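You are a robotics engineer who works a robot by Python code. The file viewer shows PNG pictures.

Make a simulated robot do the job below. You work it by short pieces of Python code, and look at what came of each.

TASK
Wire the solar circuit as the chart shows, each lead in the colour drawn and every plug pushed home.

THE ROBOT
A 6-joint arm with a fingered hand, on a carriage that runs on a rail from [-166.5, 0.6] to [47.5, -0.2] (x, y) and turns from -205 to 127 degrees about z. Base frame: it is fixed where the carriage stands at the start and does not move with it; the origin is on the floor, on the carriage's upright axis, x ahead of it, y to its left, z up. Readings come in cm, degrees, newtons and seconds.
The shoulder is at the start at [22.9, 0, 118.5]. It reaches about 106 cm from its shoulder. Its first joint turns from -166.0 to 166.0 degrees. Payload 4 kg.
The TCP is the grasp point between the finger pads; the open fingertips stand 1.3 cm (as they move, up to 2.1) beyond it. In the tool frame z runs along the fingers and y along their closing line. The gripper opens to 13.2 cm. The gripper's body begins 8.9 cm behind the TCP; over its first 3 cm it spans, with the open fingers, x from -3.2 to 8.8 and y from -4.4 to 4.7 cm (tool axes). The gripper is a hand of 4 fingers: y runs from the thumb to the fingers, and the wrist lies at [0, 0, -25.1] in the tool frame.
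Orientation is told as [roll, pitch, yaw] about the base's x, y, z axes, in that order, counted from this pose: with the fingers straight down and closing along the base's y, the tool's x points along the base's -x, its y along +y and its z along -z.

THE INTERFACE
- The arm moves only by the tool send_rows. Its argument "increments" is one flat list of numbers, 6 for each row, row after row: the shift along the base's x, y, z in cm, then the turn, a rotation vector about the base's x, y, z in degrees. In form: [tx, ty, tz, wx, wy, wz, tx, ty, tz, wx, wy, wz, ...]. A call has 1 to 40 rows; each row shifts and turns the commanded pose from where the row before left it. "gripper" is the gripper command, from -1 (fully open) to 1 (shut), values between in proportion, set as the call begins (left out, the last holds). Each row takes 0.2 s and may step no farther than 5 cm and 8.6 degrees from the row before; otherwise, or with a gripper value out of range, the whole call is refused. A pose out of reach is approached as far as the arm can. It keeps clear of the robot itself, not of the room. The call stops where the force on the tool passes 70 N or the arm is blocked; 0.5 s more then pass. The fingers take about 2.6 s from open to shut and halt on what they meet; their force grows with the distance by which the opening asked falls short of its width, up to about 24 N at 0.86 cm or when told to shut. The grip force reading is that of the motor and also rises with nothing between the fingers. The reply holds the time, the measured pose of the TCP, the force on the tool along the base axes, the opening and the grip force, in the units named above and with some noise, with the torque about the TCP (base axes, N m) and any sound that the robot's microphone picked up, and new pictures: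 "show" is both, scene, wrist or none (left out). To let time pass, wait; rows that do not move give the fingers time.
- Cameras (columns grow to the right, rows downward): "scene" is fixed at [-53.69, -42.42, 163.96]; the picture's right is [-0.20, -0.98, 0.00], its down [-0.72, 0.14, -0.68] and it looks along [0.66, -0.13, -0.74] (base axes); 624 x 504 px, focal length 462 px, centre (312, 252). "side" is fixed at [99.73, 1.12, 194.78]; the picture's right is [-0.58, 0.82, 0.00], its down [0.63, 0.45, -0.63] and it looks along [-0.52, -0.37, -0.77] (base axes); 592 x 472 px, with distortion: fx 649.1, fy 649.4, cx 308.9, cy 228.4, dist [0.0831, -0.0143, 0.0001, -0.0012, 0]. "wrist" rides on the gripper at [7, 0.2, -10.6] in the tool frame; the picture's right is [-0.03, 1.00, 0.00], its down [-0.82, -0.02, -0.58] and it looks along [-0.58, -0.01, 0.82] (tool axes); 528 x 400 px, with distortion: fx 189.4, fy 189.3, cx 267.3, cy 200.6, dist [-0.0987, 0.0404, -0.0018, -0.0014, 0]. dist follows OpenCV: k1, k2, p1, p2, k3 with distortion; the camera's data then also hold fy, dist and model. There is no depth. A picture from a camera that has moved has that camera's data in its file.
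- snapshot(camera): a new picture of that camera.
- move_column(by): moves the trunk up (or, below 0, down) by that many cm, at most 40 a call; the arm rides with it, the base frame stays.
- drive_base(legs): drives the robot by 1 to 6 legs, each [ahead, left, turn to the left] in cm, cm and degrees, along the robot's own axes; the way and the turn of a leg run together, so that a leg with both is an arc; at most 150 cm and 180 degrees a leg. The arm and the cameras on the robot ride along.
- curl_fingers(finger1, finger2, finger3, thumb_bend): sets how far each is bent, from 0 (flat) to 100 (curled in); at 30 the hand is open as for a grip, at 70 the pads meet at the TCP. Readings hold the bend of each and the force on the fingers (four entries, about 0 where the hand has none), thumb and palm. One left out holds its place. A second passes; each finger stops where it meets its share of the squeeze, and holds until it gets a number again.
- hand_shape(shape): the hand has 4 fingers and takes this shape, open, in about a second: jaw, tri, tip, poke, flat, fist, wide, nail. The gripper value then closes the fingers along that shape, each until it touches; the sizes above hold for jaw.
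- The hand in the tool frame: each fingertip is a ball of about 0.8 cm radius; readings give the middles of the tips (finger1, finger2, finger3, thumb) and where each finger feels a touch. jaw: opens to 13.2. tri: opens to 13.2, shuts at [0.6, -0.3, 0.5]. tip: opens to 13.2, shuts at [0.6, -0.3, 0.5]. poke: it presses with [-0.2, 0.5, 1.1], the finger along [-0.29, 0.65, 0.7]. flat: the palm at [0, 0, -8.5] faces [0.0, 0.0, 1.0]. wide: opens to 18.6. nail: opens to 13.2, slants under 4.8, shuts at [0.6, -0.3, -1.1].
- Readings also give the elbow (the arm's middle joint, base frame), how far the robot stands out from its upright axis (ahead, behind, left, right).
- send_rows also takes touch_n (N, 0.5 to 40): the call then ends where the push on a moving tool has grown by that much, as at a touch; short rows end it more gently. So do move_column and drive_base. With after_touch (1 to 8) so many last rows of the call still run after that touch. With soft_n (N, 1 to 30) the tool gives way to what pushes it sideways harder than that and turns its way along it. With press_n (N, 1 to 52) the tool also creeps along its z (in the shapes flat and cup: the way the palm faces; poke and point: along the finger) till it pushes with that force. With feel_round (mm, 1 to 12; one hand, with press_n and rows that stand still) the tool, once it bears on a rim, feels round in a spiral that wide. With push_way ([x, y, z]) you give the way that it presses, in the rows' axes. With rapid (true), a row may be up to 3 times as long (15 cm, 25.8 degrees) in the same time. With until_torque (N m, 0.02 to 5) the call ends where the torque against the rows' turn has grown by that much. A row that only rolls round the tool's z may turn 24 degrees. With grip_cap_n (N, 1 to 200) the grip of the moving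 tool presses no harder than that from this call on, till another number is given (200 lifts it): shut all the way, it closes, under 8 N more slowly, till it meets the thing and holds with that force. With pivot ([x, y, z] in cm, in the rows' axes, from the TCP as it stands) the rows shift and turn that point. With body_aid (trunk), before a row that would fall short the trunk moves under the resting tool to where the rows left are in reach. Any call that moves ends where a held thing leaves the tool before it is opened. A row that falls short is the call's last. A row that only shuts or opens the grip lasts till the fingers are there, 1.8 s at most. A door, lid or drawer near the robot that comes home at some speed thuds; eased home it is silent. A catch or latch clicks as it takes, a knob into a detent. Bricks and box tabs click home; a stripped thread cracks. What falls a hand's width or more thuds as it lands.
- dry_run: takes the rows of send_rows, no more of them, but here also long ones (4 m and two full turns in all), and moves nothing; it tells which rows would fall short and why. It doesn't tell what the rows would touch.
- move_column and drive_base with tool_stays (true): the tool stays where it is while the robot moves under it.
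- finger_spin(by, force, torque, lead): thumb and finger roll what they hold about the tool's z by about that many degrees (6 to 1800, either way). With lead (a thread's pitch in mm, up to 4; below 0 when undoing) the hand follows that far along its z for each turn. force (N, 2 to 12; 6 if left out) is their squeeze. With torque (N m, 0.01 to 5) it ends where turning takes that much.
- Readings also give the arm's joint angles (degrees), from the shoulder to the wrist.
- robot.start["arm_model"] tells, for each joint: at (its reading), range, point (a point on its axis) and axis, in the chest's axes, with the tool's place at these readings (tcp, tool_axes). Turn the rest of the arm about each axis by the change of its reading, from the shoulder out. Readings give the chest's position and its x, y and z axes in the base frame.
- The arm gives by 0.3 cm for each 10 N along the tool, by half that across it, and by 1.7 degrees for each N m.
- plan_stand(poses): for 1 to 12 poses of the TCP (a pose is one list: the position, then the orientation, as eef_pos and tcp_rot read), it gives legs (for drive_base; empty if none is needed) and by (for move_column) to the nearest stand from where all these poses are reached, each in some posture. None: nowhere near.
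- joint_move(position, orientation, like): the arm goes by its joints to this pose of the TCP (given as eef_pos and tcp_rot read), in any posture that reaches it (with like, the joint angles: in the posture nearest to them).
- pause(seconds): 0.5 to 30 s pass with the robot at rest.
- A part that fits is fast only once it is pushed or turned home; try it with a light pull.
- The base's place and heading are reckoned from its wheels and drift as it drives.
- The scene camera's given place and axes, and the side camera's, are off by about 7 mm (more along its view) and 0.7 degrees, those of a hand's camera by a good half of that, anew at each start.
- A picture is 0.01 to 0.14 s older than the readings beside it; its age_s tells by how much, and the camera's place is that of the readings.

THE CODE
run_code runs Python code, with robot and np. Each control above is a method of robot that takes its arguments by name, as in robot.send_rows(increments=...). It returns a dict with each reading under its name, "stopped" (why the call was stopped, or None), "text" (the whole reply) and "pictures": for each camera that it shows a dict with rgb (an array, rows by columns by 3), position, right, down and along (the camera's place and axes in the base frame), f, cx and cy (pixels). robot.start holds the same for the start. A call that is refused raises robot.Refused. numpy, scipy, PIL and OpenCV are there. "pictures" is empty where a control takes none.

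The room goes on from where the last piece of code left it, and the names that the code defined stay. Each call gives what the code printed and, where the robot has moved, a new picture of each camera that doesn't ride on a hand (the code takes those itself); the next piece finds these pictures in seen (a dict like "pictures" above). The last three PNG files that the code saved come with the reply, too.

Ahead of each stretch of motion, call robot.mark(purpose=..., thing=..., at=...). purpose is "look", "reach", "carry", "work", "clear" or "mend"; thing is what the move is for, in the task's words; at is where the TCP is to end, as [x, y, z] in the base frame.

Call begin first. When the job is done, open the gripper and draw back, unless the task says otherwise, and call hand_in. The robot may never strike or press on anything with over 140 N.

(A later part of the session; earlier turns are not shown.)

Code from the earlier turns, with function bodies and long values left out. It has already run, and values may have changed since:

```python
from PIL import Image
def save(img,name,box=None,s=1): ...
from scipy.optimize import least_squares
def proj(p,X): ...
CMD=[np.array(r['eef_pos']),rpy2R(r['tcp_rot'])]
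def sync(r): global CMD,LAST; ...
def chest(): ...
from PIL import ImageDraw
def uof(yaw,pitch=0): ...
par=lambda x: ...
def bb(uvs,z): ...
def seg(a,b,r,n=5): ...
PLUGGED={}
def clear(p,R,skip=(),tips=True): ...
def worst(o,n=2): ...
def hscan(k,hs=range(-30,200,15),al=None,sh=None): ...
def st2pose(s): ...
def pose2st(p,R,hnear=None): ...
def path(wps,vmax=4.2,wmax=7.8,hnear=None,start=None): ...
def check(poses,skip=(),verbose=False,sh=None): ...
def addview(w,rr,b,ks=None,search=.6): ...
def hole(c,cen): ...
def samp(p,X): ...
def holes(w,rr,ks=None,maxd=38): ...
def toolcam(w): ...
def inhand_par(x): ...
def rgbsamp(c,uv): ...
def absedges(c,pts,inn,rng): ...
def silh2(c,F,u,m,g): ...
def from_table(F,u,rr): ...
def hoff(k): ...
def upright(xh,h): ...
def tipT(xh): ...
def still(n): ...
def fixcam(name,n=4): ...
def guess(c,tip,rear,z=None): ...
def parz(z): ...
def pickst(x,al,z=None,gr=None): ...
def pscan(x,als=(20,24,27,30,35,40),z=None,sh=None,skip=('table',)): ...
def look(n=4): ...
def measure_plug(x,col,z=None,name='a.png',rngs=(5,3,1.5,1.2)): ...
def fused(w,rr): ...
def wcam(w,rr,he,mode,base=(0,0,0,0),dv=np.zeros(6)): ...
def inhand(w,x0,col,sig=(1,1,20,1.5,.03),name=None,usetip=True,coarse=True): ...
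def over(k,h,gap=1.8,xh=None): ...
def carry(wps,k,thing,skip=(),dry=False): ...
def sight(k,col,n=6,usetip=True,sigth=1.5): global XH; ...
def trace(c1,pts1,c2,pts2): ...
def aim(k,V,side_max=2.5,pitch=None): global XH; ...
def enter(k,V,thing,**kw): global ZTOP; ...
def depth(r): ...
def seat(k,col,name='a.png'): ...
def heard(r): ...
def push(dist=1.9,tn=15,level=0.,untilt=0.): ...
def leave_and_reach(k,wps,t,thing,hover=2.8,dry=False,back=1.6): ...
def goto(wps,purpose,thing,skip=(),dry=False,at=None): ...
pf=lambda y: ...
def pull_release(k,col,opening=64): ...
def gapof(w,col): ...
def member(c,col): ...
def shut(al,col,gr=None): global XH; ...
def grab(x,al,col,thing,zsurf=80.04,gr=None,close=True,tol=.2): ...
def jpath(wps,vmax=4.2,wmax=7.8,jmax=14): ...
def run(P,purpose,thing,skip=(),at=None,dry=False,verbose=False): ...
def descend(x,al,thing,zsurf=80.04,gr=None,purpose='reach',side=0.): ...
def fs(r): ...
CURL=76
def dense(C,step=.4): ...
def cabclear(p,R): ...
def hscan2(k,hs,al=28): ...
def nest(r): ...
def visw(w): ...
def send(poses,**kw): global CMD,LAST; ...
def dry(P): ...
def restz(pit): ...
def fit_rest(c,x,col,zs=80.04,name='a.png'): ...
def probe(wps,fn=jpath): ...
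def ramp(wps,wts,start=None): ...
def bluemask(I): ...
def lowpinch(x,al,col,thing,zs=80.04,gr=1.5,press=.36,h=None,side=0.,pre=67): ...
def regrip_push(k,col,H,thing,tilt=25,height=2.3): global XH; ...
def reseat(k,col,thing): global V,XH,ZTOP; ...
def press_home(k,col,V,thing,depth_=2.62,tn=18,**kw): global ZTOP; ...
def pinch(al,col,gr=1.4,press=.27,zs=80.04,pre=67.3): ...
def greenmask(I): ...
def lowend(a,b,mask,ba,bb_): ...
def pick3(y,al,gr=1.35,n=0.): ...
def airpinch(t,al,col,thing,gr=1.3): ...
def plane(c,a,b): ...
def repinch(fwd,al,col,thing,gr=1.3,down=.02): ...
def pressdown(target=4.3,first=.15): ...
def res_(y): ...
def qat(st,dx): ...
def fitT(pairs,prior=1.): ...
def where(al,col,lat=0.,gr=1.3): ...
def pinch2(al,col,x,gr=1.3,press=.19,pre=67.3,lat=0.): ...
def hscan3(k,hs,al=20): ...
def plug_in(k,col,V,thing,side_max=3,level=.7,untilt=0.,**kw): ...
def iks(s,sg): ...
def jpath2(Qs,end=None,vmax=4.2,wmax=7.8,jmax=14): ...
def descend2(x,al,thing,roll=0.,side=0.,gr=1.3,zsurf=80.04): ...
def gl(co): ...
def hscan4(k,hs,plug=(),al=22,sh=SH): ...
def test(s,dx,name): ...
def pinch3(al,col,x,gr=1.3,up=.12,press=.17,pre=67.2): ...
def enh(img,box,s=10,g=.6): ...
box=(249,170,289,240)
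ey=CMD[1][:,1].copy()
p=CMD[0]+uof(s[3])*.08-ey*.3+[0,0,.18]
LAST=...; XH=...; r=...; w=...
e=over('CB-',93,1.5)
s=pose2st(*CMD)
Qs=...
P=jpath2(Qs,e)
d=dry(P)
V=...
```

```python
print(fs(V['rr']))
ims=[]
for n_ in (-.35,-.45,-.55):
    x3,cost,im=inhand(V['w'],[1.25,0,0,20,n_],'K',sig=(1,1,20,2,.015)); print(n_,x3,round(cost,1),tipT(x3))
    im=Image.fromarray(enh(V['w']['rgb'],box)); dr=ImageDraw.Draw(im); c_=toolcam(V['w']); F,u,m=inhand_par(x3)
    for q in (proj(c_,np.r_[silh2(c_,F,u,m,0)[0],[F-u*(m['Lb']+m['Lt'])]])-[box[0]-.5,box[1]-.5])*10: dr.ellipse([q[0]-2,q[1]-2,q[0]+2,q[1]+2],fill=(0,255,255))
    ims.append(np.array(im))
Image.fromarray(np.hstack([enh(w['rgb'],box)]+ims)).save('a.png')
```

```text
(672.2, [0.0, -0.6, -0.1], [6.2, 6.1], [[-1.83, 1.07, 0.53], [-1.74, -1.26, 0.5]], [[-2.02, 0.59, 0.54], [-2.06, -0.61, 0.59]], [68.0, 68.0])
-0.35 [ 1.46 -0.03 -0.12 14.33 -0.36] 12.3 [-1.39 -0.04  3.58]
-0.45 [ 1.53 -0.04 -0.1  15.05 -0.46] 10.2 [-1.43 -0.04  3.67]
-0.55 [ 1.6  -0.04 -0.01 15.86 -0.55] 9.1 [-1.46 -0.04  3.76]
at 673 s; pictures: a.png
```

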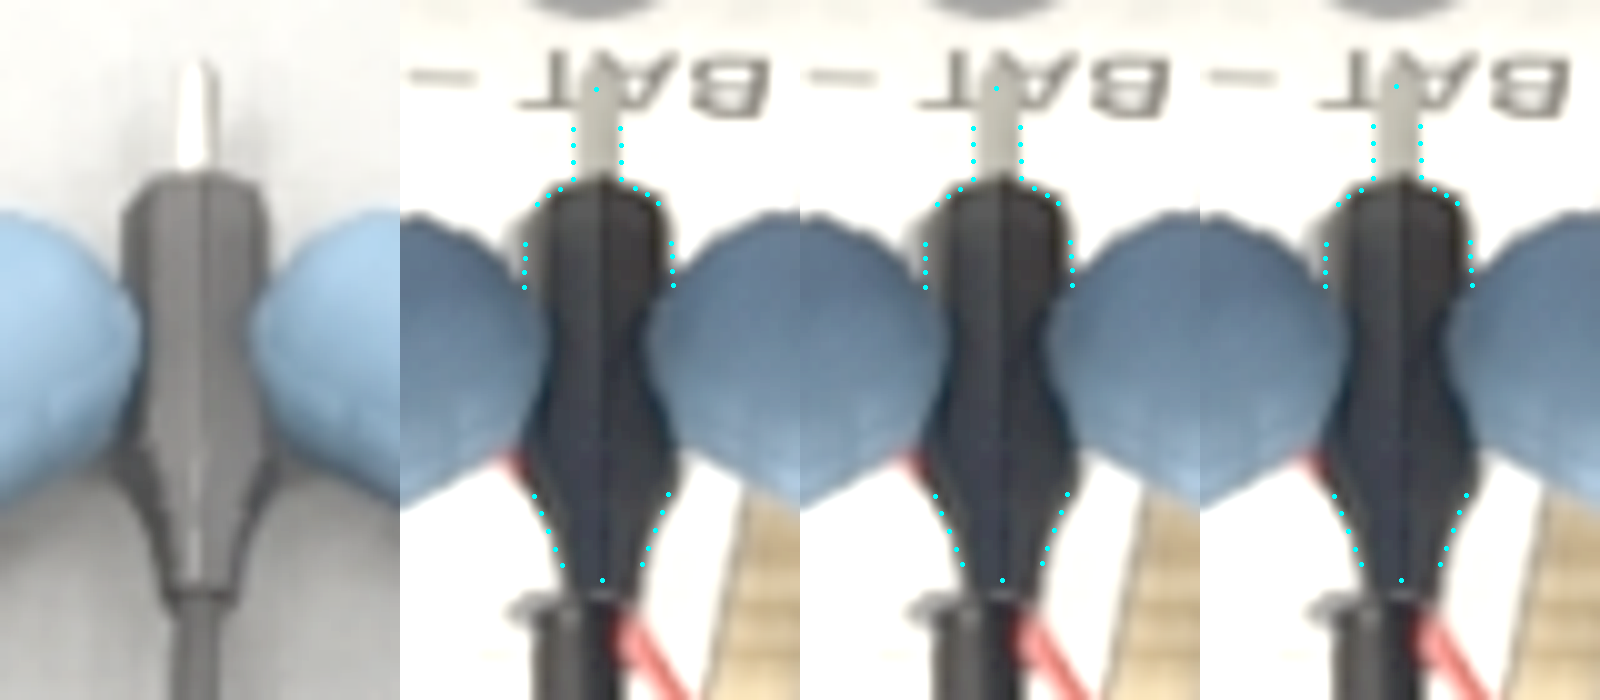

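```python
c_=toolcam(V['w'])
def feats(x):
    F,u,m=inhand_par(x); nrm=np.cross(u,[0,1,0]); nrm*=np.sign(nrm[0]); return proj(c_,np.array([F+u*m['Lp'],F+nrm*.585,F-u*(m['Lb']+m['Lt'])+nrm*.24]))
xt=np.array([1.32,-.05,-.5,19.8,-.22]); f0=feats(xt); print((f0-[box[0]-.5,box[1]-.5])*10)
tgt=f0+np.array([[.2,.65],[.2,.75],[.1,0]])
for n_ in (-.22,-.33,-.42,-.52):
    s_=least_squares(lambda y:np.r_[(feats([*y,n_])-tgt).ravel(),(y[3]-19.8)/8],xt[:4]); x3=np.r_[s_.x,n_]; print(x3,round(s_.cost,3),tipT(x3))
    if n_==-.42: xb=x3
    Vt=dict(V); Vt['xh']=x3; Vt['q']=0; print('  ',aim('CB-',Vt)[0])
```

```text
[[191.76  70.87]
 [193.56 174.81]
 [201.88 581.51]]
[ 1.29 -0.04 -0.4  18.68 -0.22] 0.071 [-1.08 -0.06  3.34]
   [ 0.07 -0.03 -1.5 ]
[ 1.36 -0.04 -0.39 19.32 -0.33] 0.029 [-1.13 -0.06  3.43]
   [ 0.07  0.08 -1.45]
[ 1.42 -0.04 -0.39 19.84 -0.42] 0.009 [-1.17 -0.06  3.51]
   [ 0.07  0.17 -1.41]
[ 1.48 -0.04 -0.39 20.41 -0.52] 0.004 [-1.21 -0.06  3.6 ]
   [ 0.06  0.27 -1.37]
at 673 s; pictures: none, as the robot has not moved
```

```python
V['xh']=np.array([1.44,-.04,-.39,20.,-.45]); V['q']=0
Hh=aim('CB-',V)[2]
dep=enter('CB-',V,'second black lead: plug into CHARGER BAT minus',side_max=3); print(fs(LAST),nest(LAST))
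w,c=look(2); save(w['rgb'],'b.png',(200,140,340,280),6)
x3,cost,im=inhand(w,XH,'K',usetip=None,name='a.png',sig=(1,1,20,1,.02)); pm,Rm=w['fz']; print(x3,'front - hole',pm+Rm@inhand_par(x3)[0]-Hh)
```

```text
shift [ 0.07  0.2  -1.39] turn [ 0.1  -1.27 -0.  ]
depth 0.72 stopped True F [0.3, 0.5, 0.0] fingers [0.0, 6.5, 6.4, 0.1, 0.0, 0.1] []
(675.6, [0.3, 0.5, 0.0], [6.5, 6.4], [[-1.83, 1.07, 0.53], [-1.8, -1.1, 0.46]], [[-2.02, 0.64, 0.51], [-2.1, -0.54, 0.6]], [69.0, 68.0]) (-0.55, 2.17)
[ 1.42 -0.07 -3.68 18.71 -0.46] front - hole [-0.03 -0.17  0.91]
at 676 s; pictures: scene, side, b.png, a.png
```

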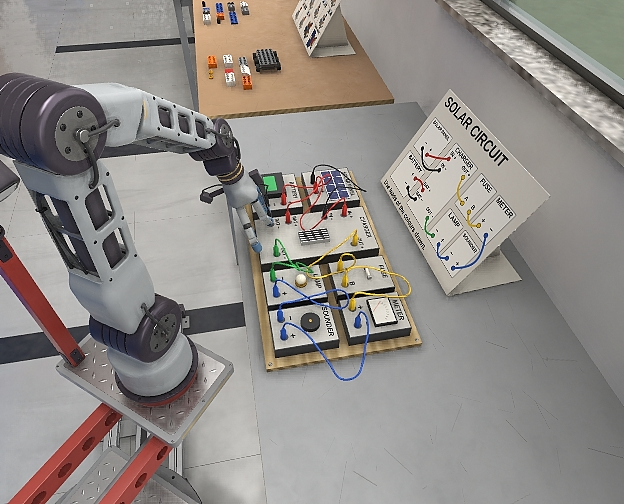

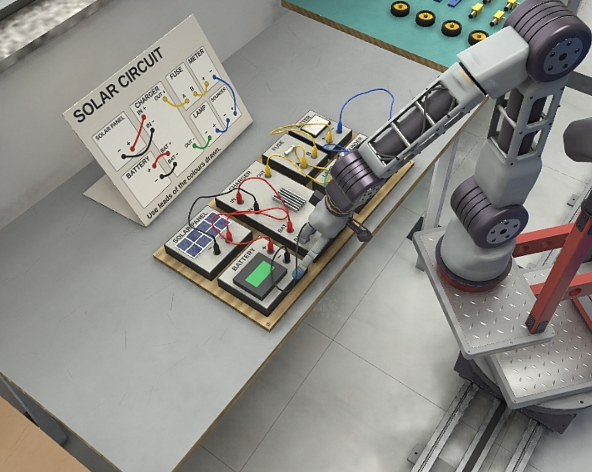

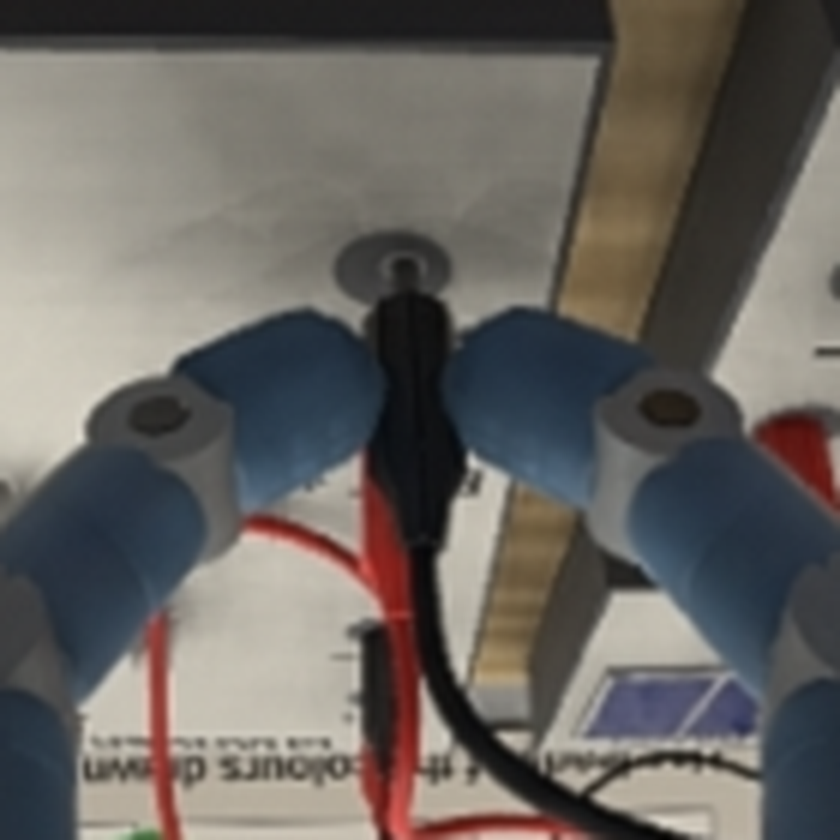

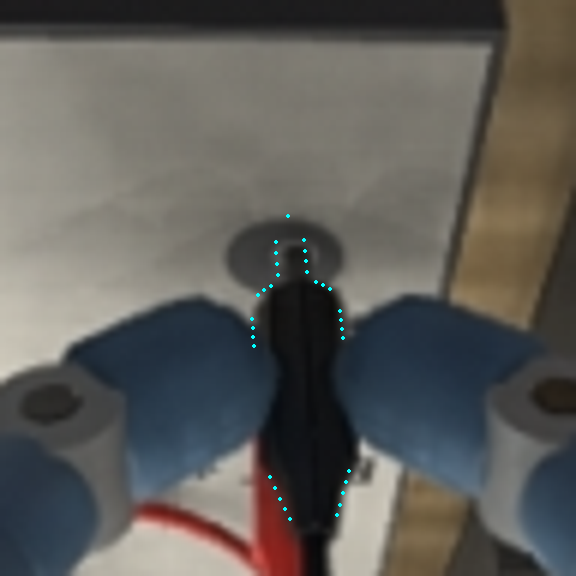

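```python
r=send([(CMD[0]-[0,0,z_],CMD[1]) for z_ in (.15,.3,.36,.36)],touch_n=7); print(depth(r),fs(r),nest(r))
w,c=look(2); x3,cost,im=inhand(w,x3,'K',usetip=None,name='c.png',sig=(1,1,20,1,.02)); pm,Rm=w['fz']; Fh=pm+Rm@inhand_par(x3)[0]-Hh; print(x3,'front - hole',Fh)
if Fh[2]<.85:
    ok=regrip_push('CB-','K',Hh,'second black lead: plug into CHARGER BAT minus',tilt=21,height=float(Fh[2]+1.35)); print(ok,list(PLUGGED))
```

```text
depth 0.85 stopped False F [-0.6, -0.3, 3.1] fingers [0.0, 6.6, 6.6, 0.1, 0.0, 0.0] []
0.845524879399207 (676.5, [-0.6, -0.3, 3.1], [6.6, 6.6], [[-1.83, 1.07, 0.53], [-1.8, -1.1, 0.46]], [[-2.01, 0.55, 0.49], [-2.15, -0.55, 0.62]], [69.0, 68.0]) (-0.55, 2.17)
[ 1.43 -0.08 -4.22 17.91 -0.46] front - hole [-0.04 -0.09  0.79]
open [0.0, 0.0, 0.0, 0.0, 0.0, 0.0] pinch - hole [0.12 0.4  2.02] [92.64 20.12]
shut (679.3, [-0.3, -0.4, -0.6], [7.5, 7.0], [[-1.79, 1.17, 0.24], [-1.82, -1.11, 0.27]], [[-1.76, 0.59, 0.3], [-1.68, -0.59, 0.36]], [69.0, 69.0]) (0.11, 2.28)
in hand [ 1.3  -0.01  0.72 18.74 -0.02] body front [0.13 0.18 0.78]
depth 2.25 stopped False F [-1.7, -3.5, 13.7] fingers [0.0, 8.6, 11.6, 0.0, 0.1, 0.0] ['heard: snap']
None
(681.2, [-1.7, -3.5, 13.7], [8.6, 11.6], [[-1.75, 1.01, 0.26], [-1.73, -1.19, 0.02]], [[-1.91, 0.59, 0.33], [-1.78, -0.54, 0.14]], [69.0, 70.0])
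in hand [ 0.97 -0.03 -2.2  17.81 -0.03] body front [ 0.11  0.09 -0.17]
pull [-0.32, 0.44, -0.11] []
pull [-0.39, 0.55, -1.03] []
in hand [ 1.28 -0.01 -1.87 16.49 -0.04] body front [ 0.12 -0.03  0.22]
NOT RELEASED
False ['S+', 'IN+', 'S-', 'FA', 'O+', 'N-', 'L+', 'O-', 'L-', 'IN-', 'M+', 'FB', 'M-', 'N+', 'B+', 'CB+', 'B-']
at 684 s; pictures: scene, side, c.png, b.png, a.png
```

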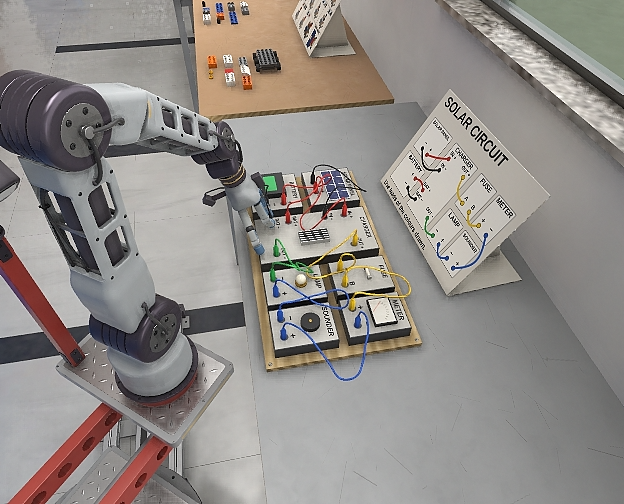

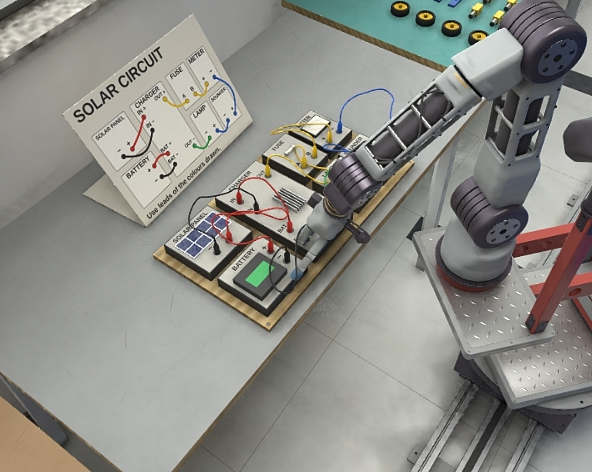

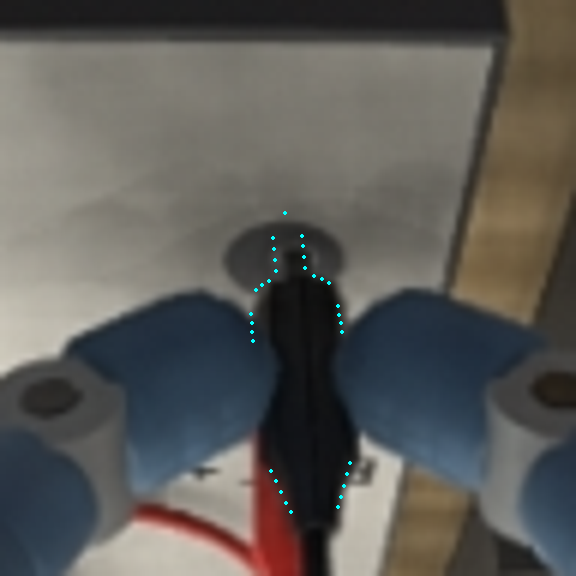

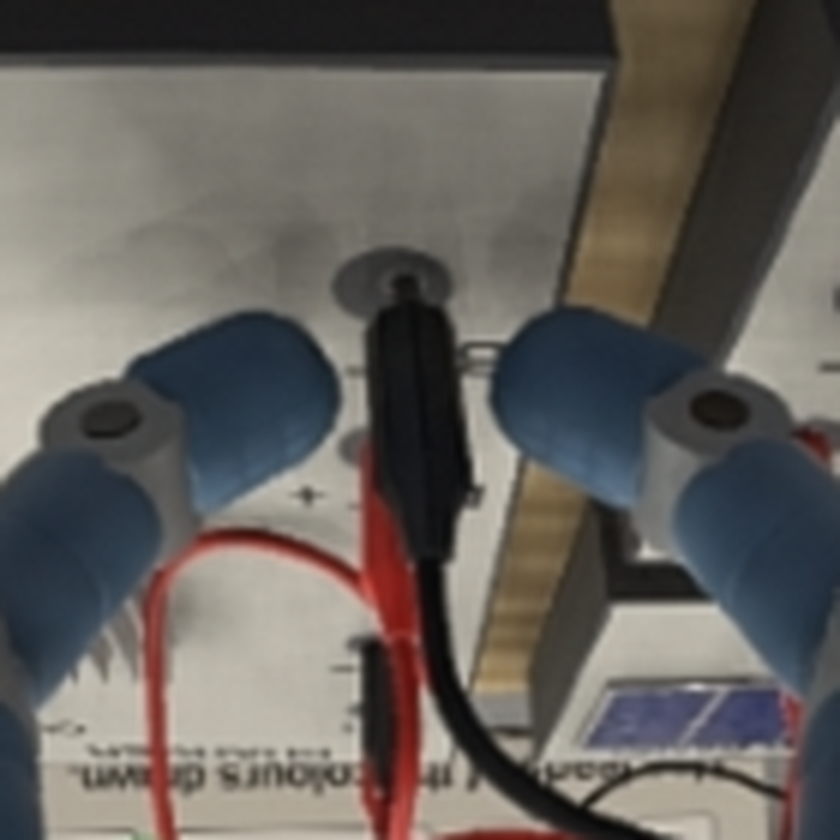

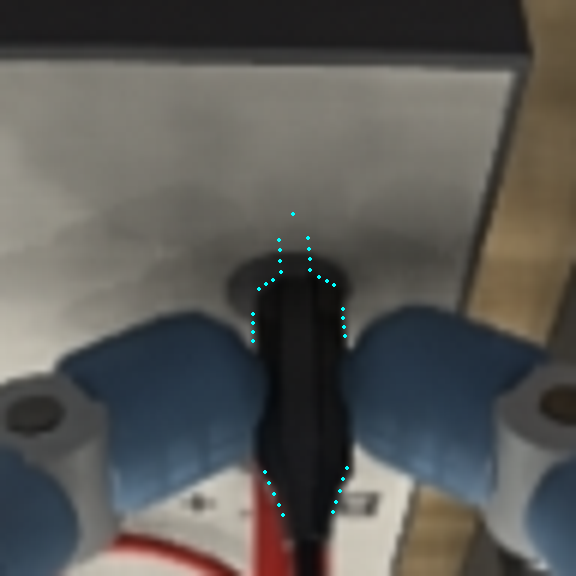

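```python
robot.mark(purpose='work',thing='second black lead: lift the plug clear of BAT minus to press it home again',at=list(map(float,CMD[0]+[0,0,1.9])))
p0_,R_=CMD[0].copy(),CMD[1].copy()
r=send([(p0_+[0,0,z_],R_) for z_ in (.25,.6,1.1,1.6,2.0,2.0)],touch_n=5); print('lift',r['stopped'],fs(r),heard(r),nest(r))
if not r['stopped']: V=sight('CB-','K',n=2,sigth=2.5)
```

```text
lift None (686.0, [-0.1, 0.9, -0.3], [7.3, 7.3], [[-1.78, 1.22, 0.39], [-1.77, -1.13, 0.32]], [[-1.9, 0.64, 0.43], [-1.85, -0.51, 0.23]], [68.0, 69.0]) ['heard: pop'] (-0.17, 2.35)
in hand [ 1.3  -0.01  0.72 18.74 -0.02] -> [ 1.1   0.02 -0.97 14.2  -0.04] 16.3 disc (array([0.05, 0.09, 0.  ]), 0.01, 0.838)
hole [0.12 0.1  0.  ] 0.6 before [[0.17, 0.12, 0.95, 32.27], [0.12, 0.15, 0.96, 33.35], [0.1, 0.15, 0.87, 23.38], [0.15, 0.14, 0.91, 12.32], [0.17, 0.14, 0.94, 14.5], [0.15, 0.12, 0.83, 14.06]]
at 686 s; pictures: scene, side, a.png, b.png
```

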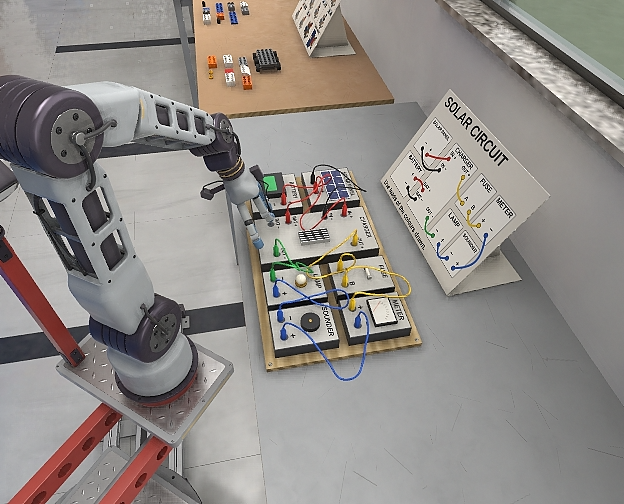

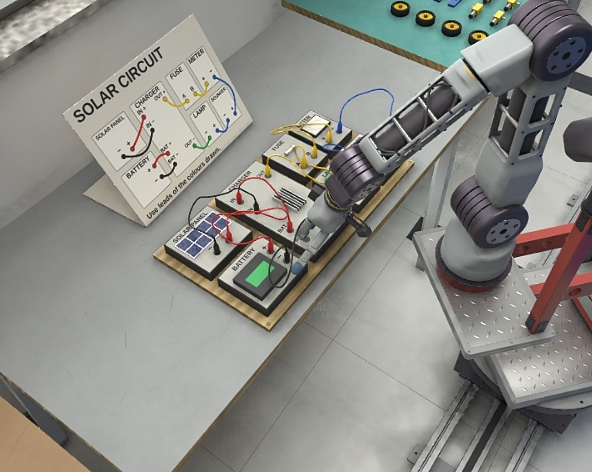

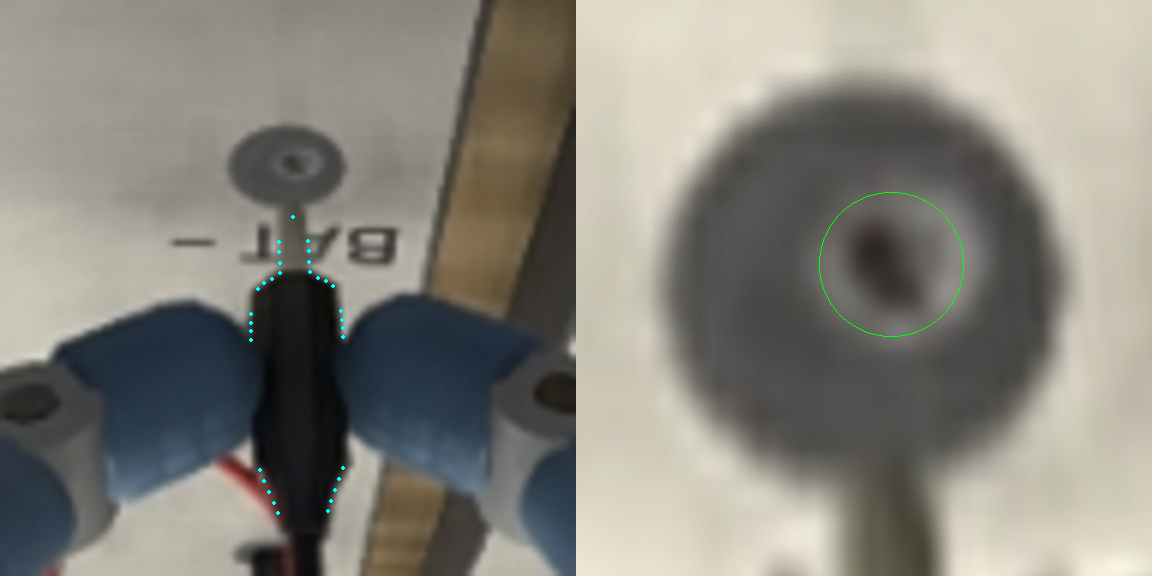

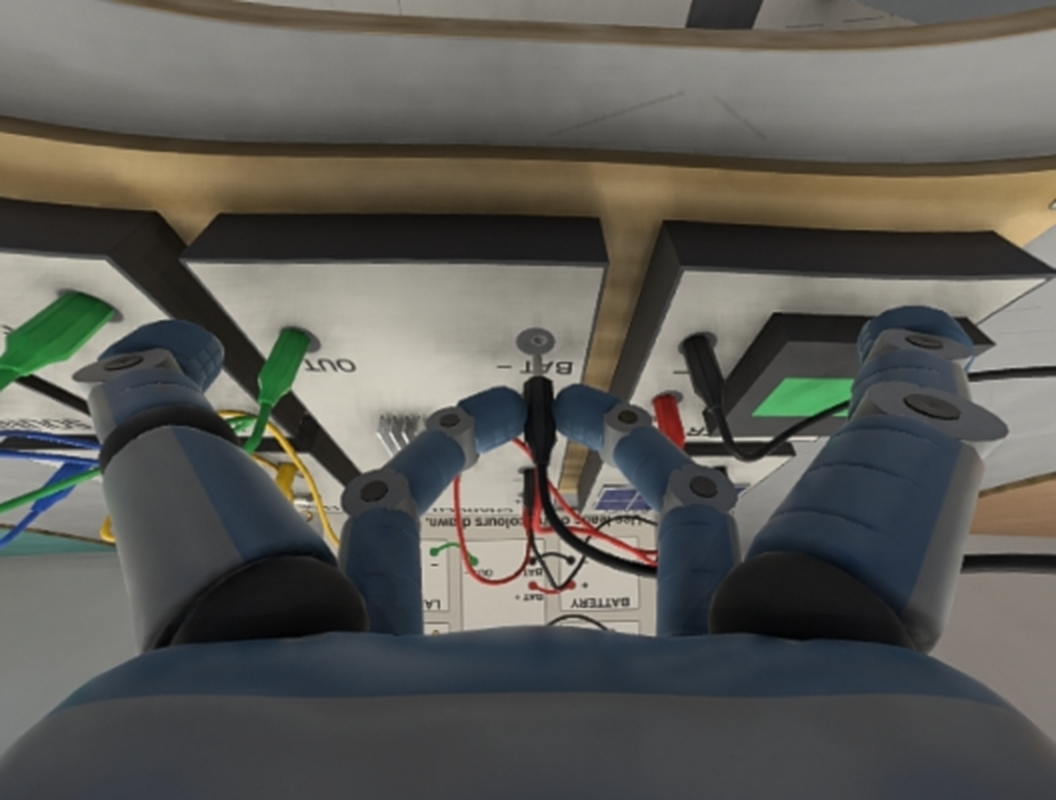

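```python
c_=toolcam(V['w']); print(pose2st(V['p'],V['R']),Hh)
ims=[enh(V['w']['rgb'],box,g=1.0)]
for x3 in ([1.15,.02,-1,17,-.06],[1.15,.02,-1,21,-.12]):
    im=Image.fromarray(enh(V['w']['rgb'],box,g=.8)); dr=ImageDraw.Draw(im); F,u,m=inhand_par(np.array(x3))
    for q in (proj(c_,silh2(c_,F,u,m,0)[0])-[box[0]-.5,box[1]-.5])*10: dr.ellipse([q[0]-2,q[1]-2,q[0]+2,q[1]+2],fill=(0,255,255))
    print((feats(np.array(x3))-[box[0]-.5,box[1]-.5])*10); ims.append(np.array(im))
Image.fromarray(np.hstack(ims)).save('a.png')
```

```text
[ 29.45 -49.73  87.73  92.78  20.62] [ 29.49 -49.81  84.2 ]
[[197.53  84.44]
 [201.57 181.06]
 [215.08 584.65]]
[[197.27  73.06]
 [201.58 182.86]
 [215.34 600.41]]
at 686 s; pictures: a.png
```

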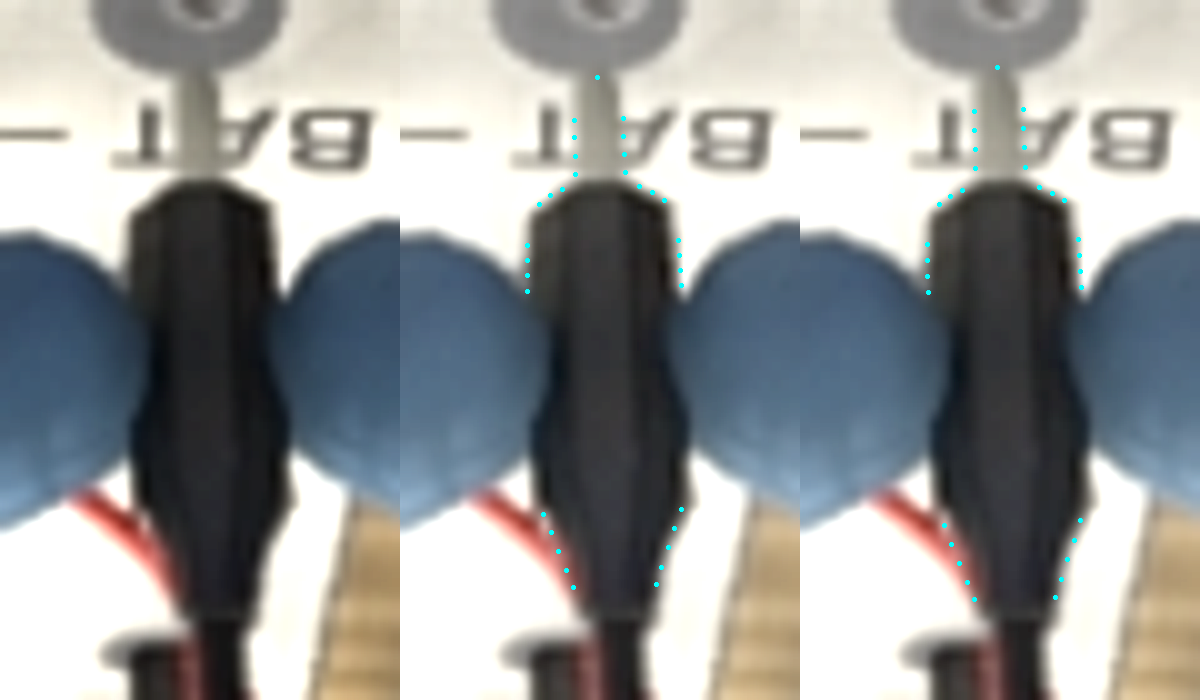

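```python
V['xh']=np.array([1.14,.02,-1,20.5,-.11]); V['q']=0
print(aim('CB-',V)[0])
ok=press_home('CB-','K',V,'second black lead: press the plug home in CHARGER BAT minus',depth_=2.55); print(ok,list(PLUGGED))
```

```text
[ 0.05  0.04 -0.79]
shift [ 0.05  0.04 -0.79]
depth 2.03 stopped False F [0.0, -0.9, 15.0] fingers [0.1, 11.0, 11.5, 0.1, 0.0, 0.0] ['heard: snap']
(688.7, [0.0, -0.9, 15.0], [11.0, 11.5], [[-1.76, 1.08, 0.17], [-1.84, -1.1, 0.07]], [[-1.93, 0.56, 0.16], [-1.82, -0.51, 0.15]], [69.0, 70.0])
in hand [ 0.86  0.02 -0.59 19.23 -0.12] body front [ 0.2  -0.07 -0.16]
pull [0.88, -0.56, -4.58] []
in hand [ 1.19  0.04 -0.88 18.07 -0.12] body front [ 0.1   0.04 -0.1 ]
released [0.0, 0.0, 0.1, 0.0, 0.1, 0.0]
True ['S+', 'IN+', 'S-', 'FA', 'O+', 'N-', 'L+', 'O-', 'L-', 'IN-', 'M+', 'FB', 'M-', 'N+', 'B+', 'CB+', 'B-', 'CB-']
at 691 s; pictures: scene, side, a.png
```

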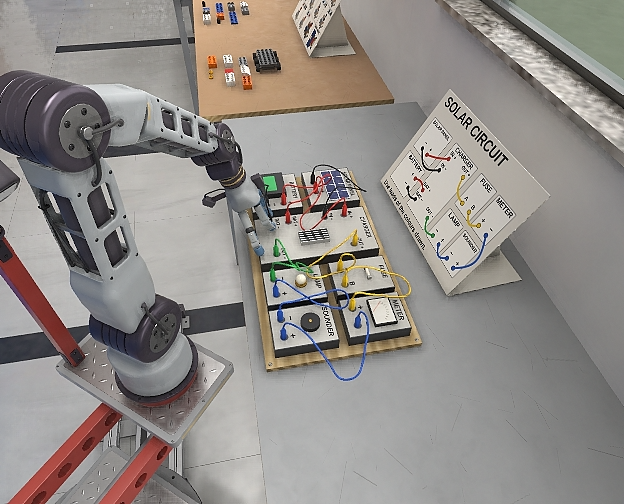

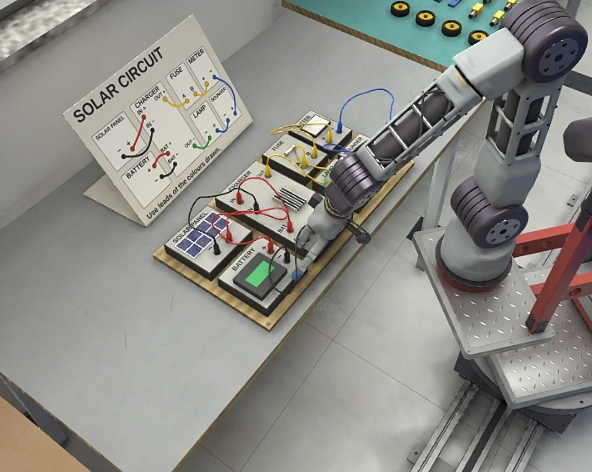

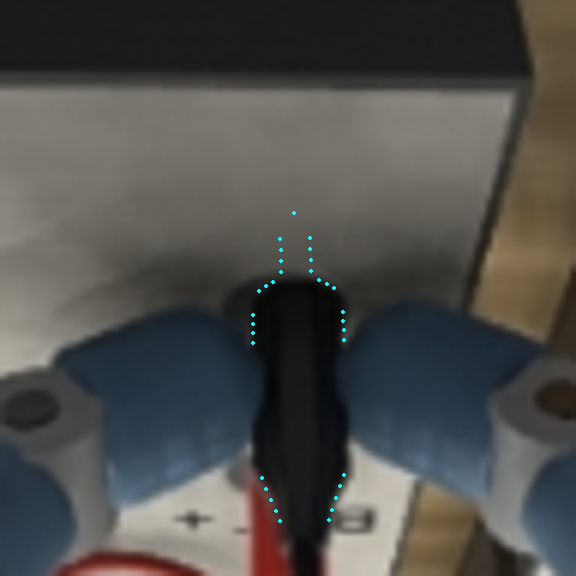

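```python
sc=fixcam('scene'); sd=fixcam('side'); w,c=look()
save(sc['rgb'],'a.png',(200,140,340,270),7); save(sd['rgb'],'b.png',(230,190,370,320),7); save(w['rgb'],'c.png',None,2)
s=pose2st(*CMD); u=uof(s[3])
P=jpath([[*(s[:3]+u*1.2+[0,0,3]),93,20],[30,-48.8,97,93,13],[33,-51,112,93,8]],vmax=3.5); check(P,skip=('CB-',),verbose=True); print(dry(P))
```

```text
[ 29.41 -49.01  87.16  93.11  20.44] [ -6  -6 135 -25  41 -20] [('plug B-', 2.3), ('modules', 2.4)]
[ 29.14 -48.42  90.44  92.43  18.26] [ -6  -8 131 -20  49 -25] [('plug O-', 4.2), ('plug B-', 4.5)]
[ 29.48 -48.54  93.77  92.64  15.07] [ -4  -9 125 -15  56 -31] [('plug O-', 6.4), ('plug B-', 7.1)]
[ 30.01 -48.81  97.1   93.    12.96] [ -3  -9 120 -11  62 -36] [('plug O-', 9.1), ('plug B-', 10.1)]
[ 30.49 -49.16 100.47  92.98  11.67] [ -2  -9 114  -9  68 -38] [('plug O-', 12.2), ('plug B-', 13.1)]
[ 31.04 -49.52 103.82  93.11  10.34] [ -2  -8 108  -8  73 -40] [('plug O-', 15.4), ('plug B-', 16.3)]
[ 31.69 -49.96 107.14  93.26   9.15] [ -1  -7 101  -7  79 -42] [('plug O-', 18.7), ('plug B-', 19.5)]
[ 32.51 -50.59 110.41  93.2    8.26] [ -1  -5  94  -6  85 -43] [('plug O-', 22.0), ('plug B-', 22.7)]
[ 33. -51. 112.  93.   8.] [ -1  -4  90  -6  88 -43] [('plug O-', 23.6), ('plug B-', 24.3)]
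rows 9 margin 12.0 max step 8.0 min|J5| 41.0 end [ -1  -4  90  -6  88 -43] [('plug B-', 2.3), ('modules', 2.4), ('plug O-', 2.9)]
['every row is in reach']
at 691 s; pictures: scene, side, a.png, b.png, c.png
```

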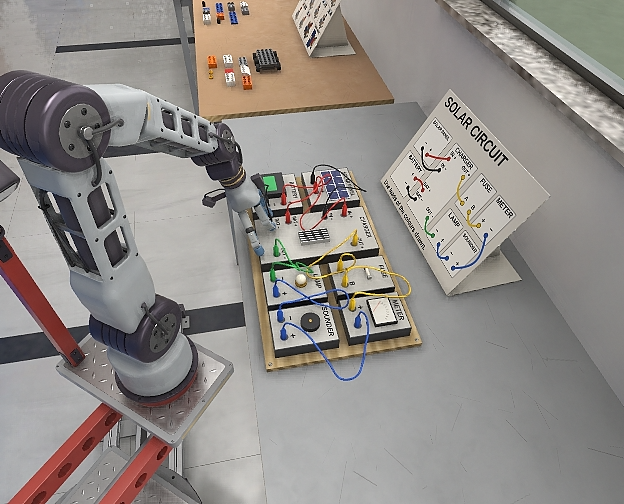

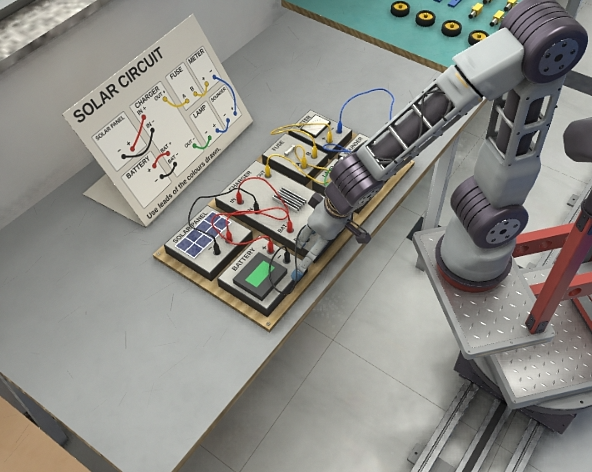

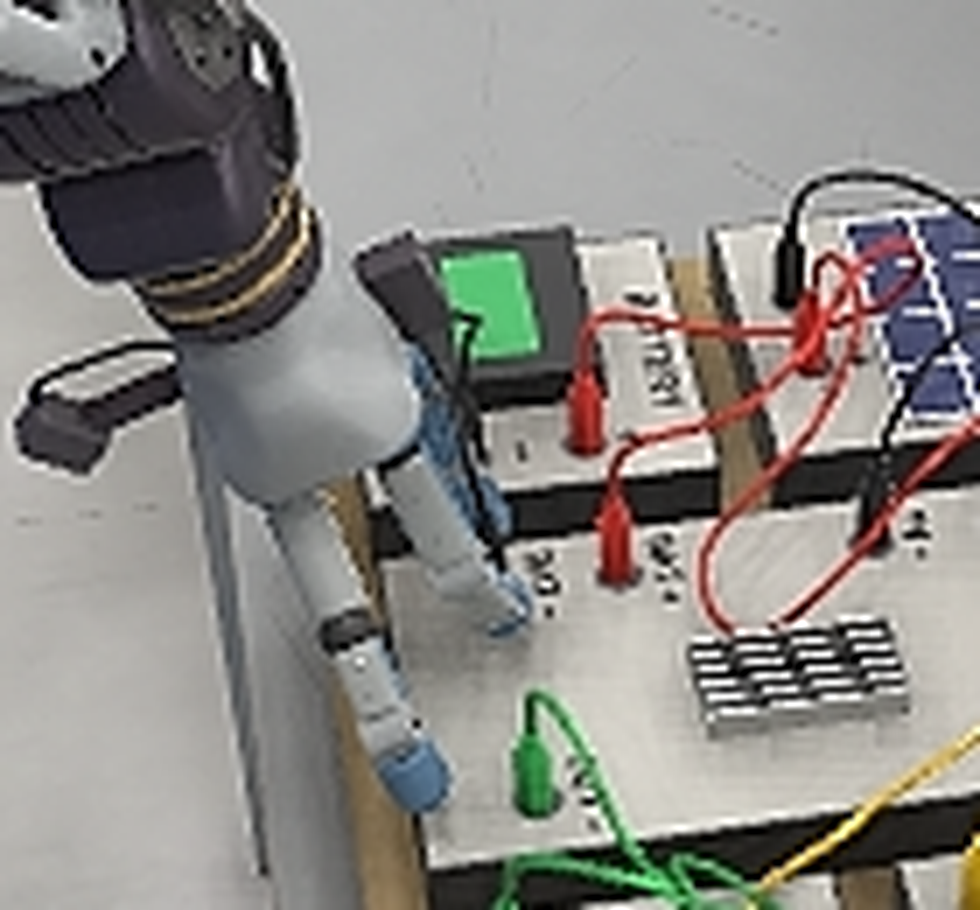

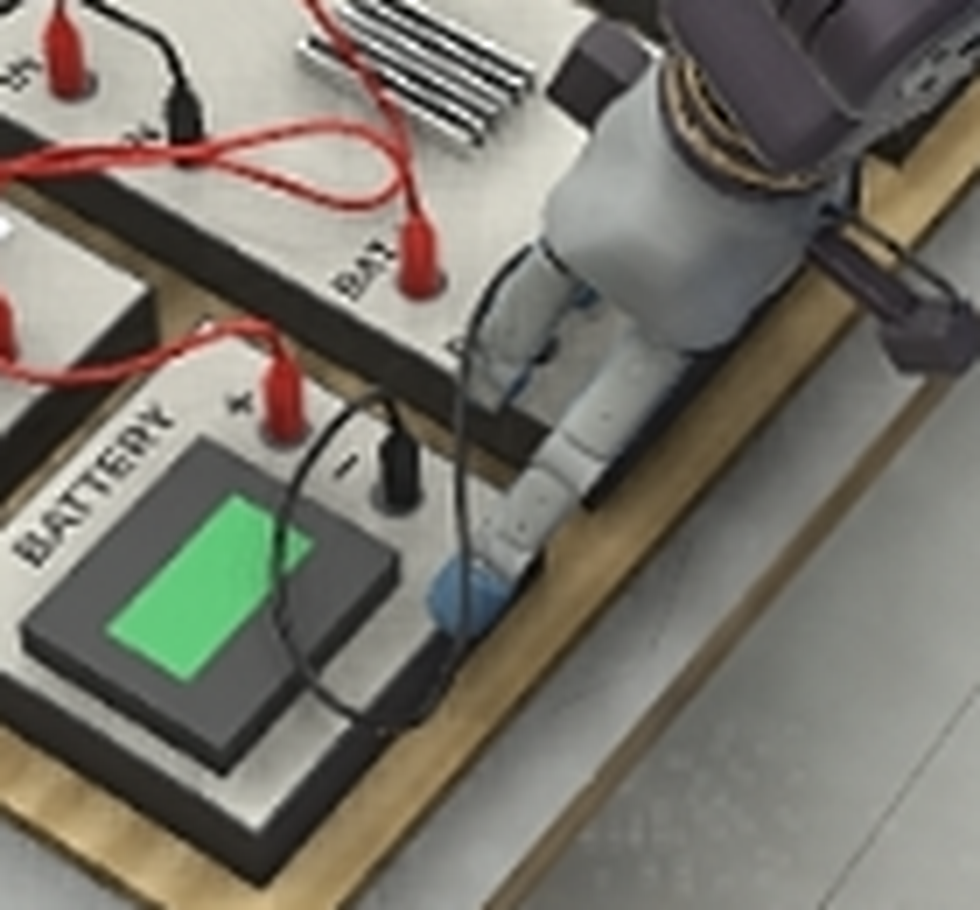

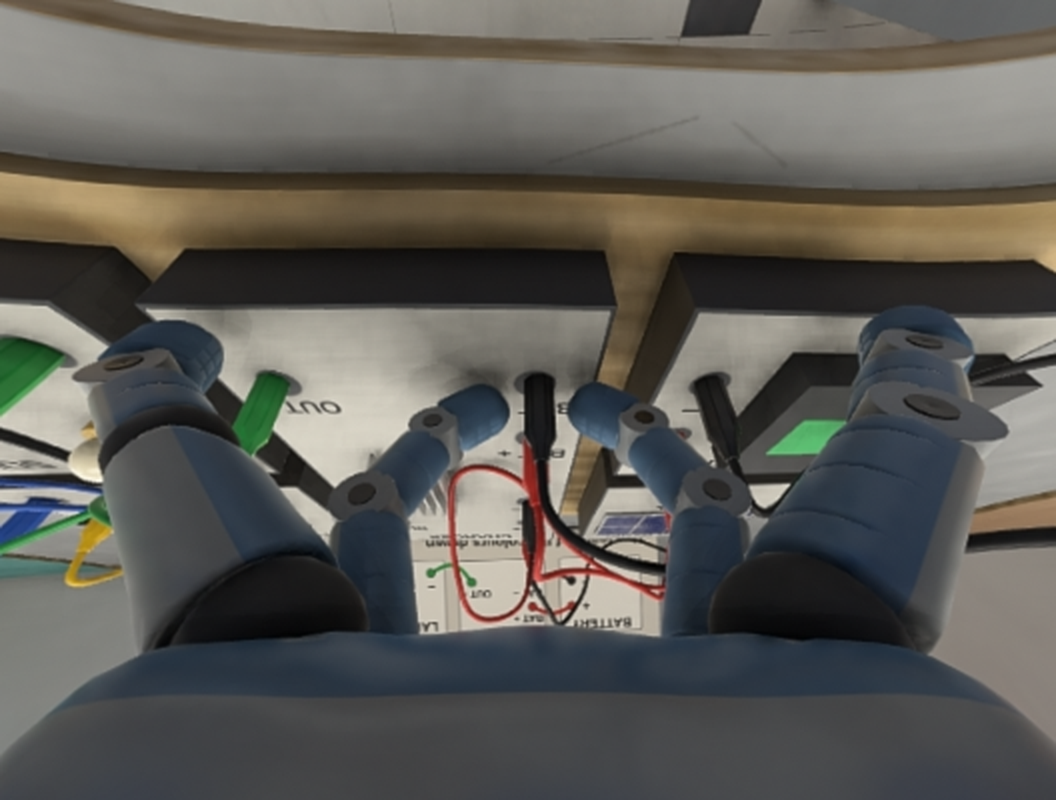

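```python
P=jpath([[*(s[:3]+u*1.2+[0,0,3]),93,20],[29,-47.8,94,93,16],[29.5,-48.3,100,93,13]],vmax=3.2); d=dry(P); print(d)
if d==['every row is in reach'] and run(P,'clear','second black lead: let go and draw back',skip=('CB-',)):
    print(LAST['finger forces'],heard(LAST)); sc=fixcam('scene',2); sd=fixcam('side',2); w,c=look(2)
    save(sc['rgb'],'a.png',(190,100,350,270),6); save(sd['rgb'],'b.png',(210,160,380,320),6); save(w['rgb'],'c.png',None,2)
```

```text
['every row is in reach']
rows 6 margin 12.0 max step 6.0 min|J5| 40.0 end [ -3 -11 117 -11  66 -37] [('modules', 2.2), ('plug B-', 2.2), ('battery', 2.8)]
{'time': 692.5, 'stopped': None, 'contact_force': [0.4, -0.6, -0.8], 'grip_force': 0.1, 'joint angles': [-3.1, -11.3, 0.0, 117.0, -10.9, 65.9, -36.8]}
[0.1, 0.1, 0.2, 0.0, 0.0, 0.0] []
at 693 s; pictures: scene, side, a.png, b.png, c.png
```

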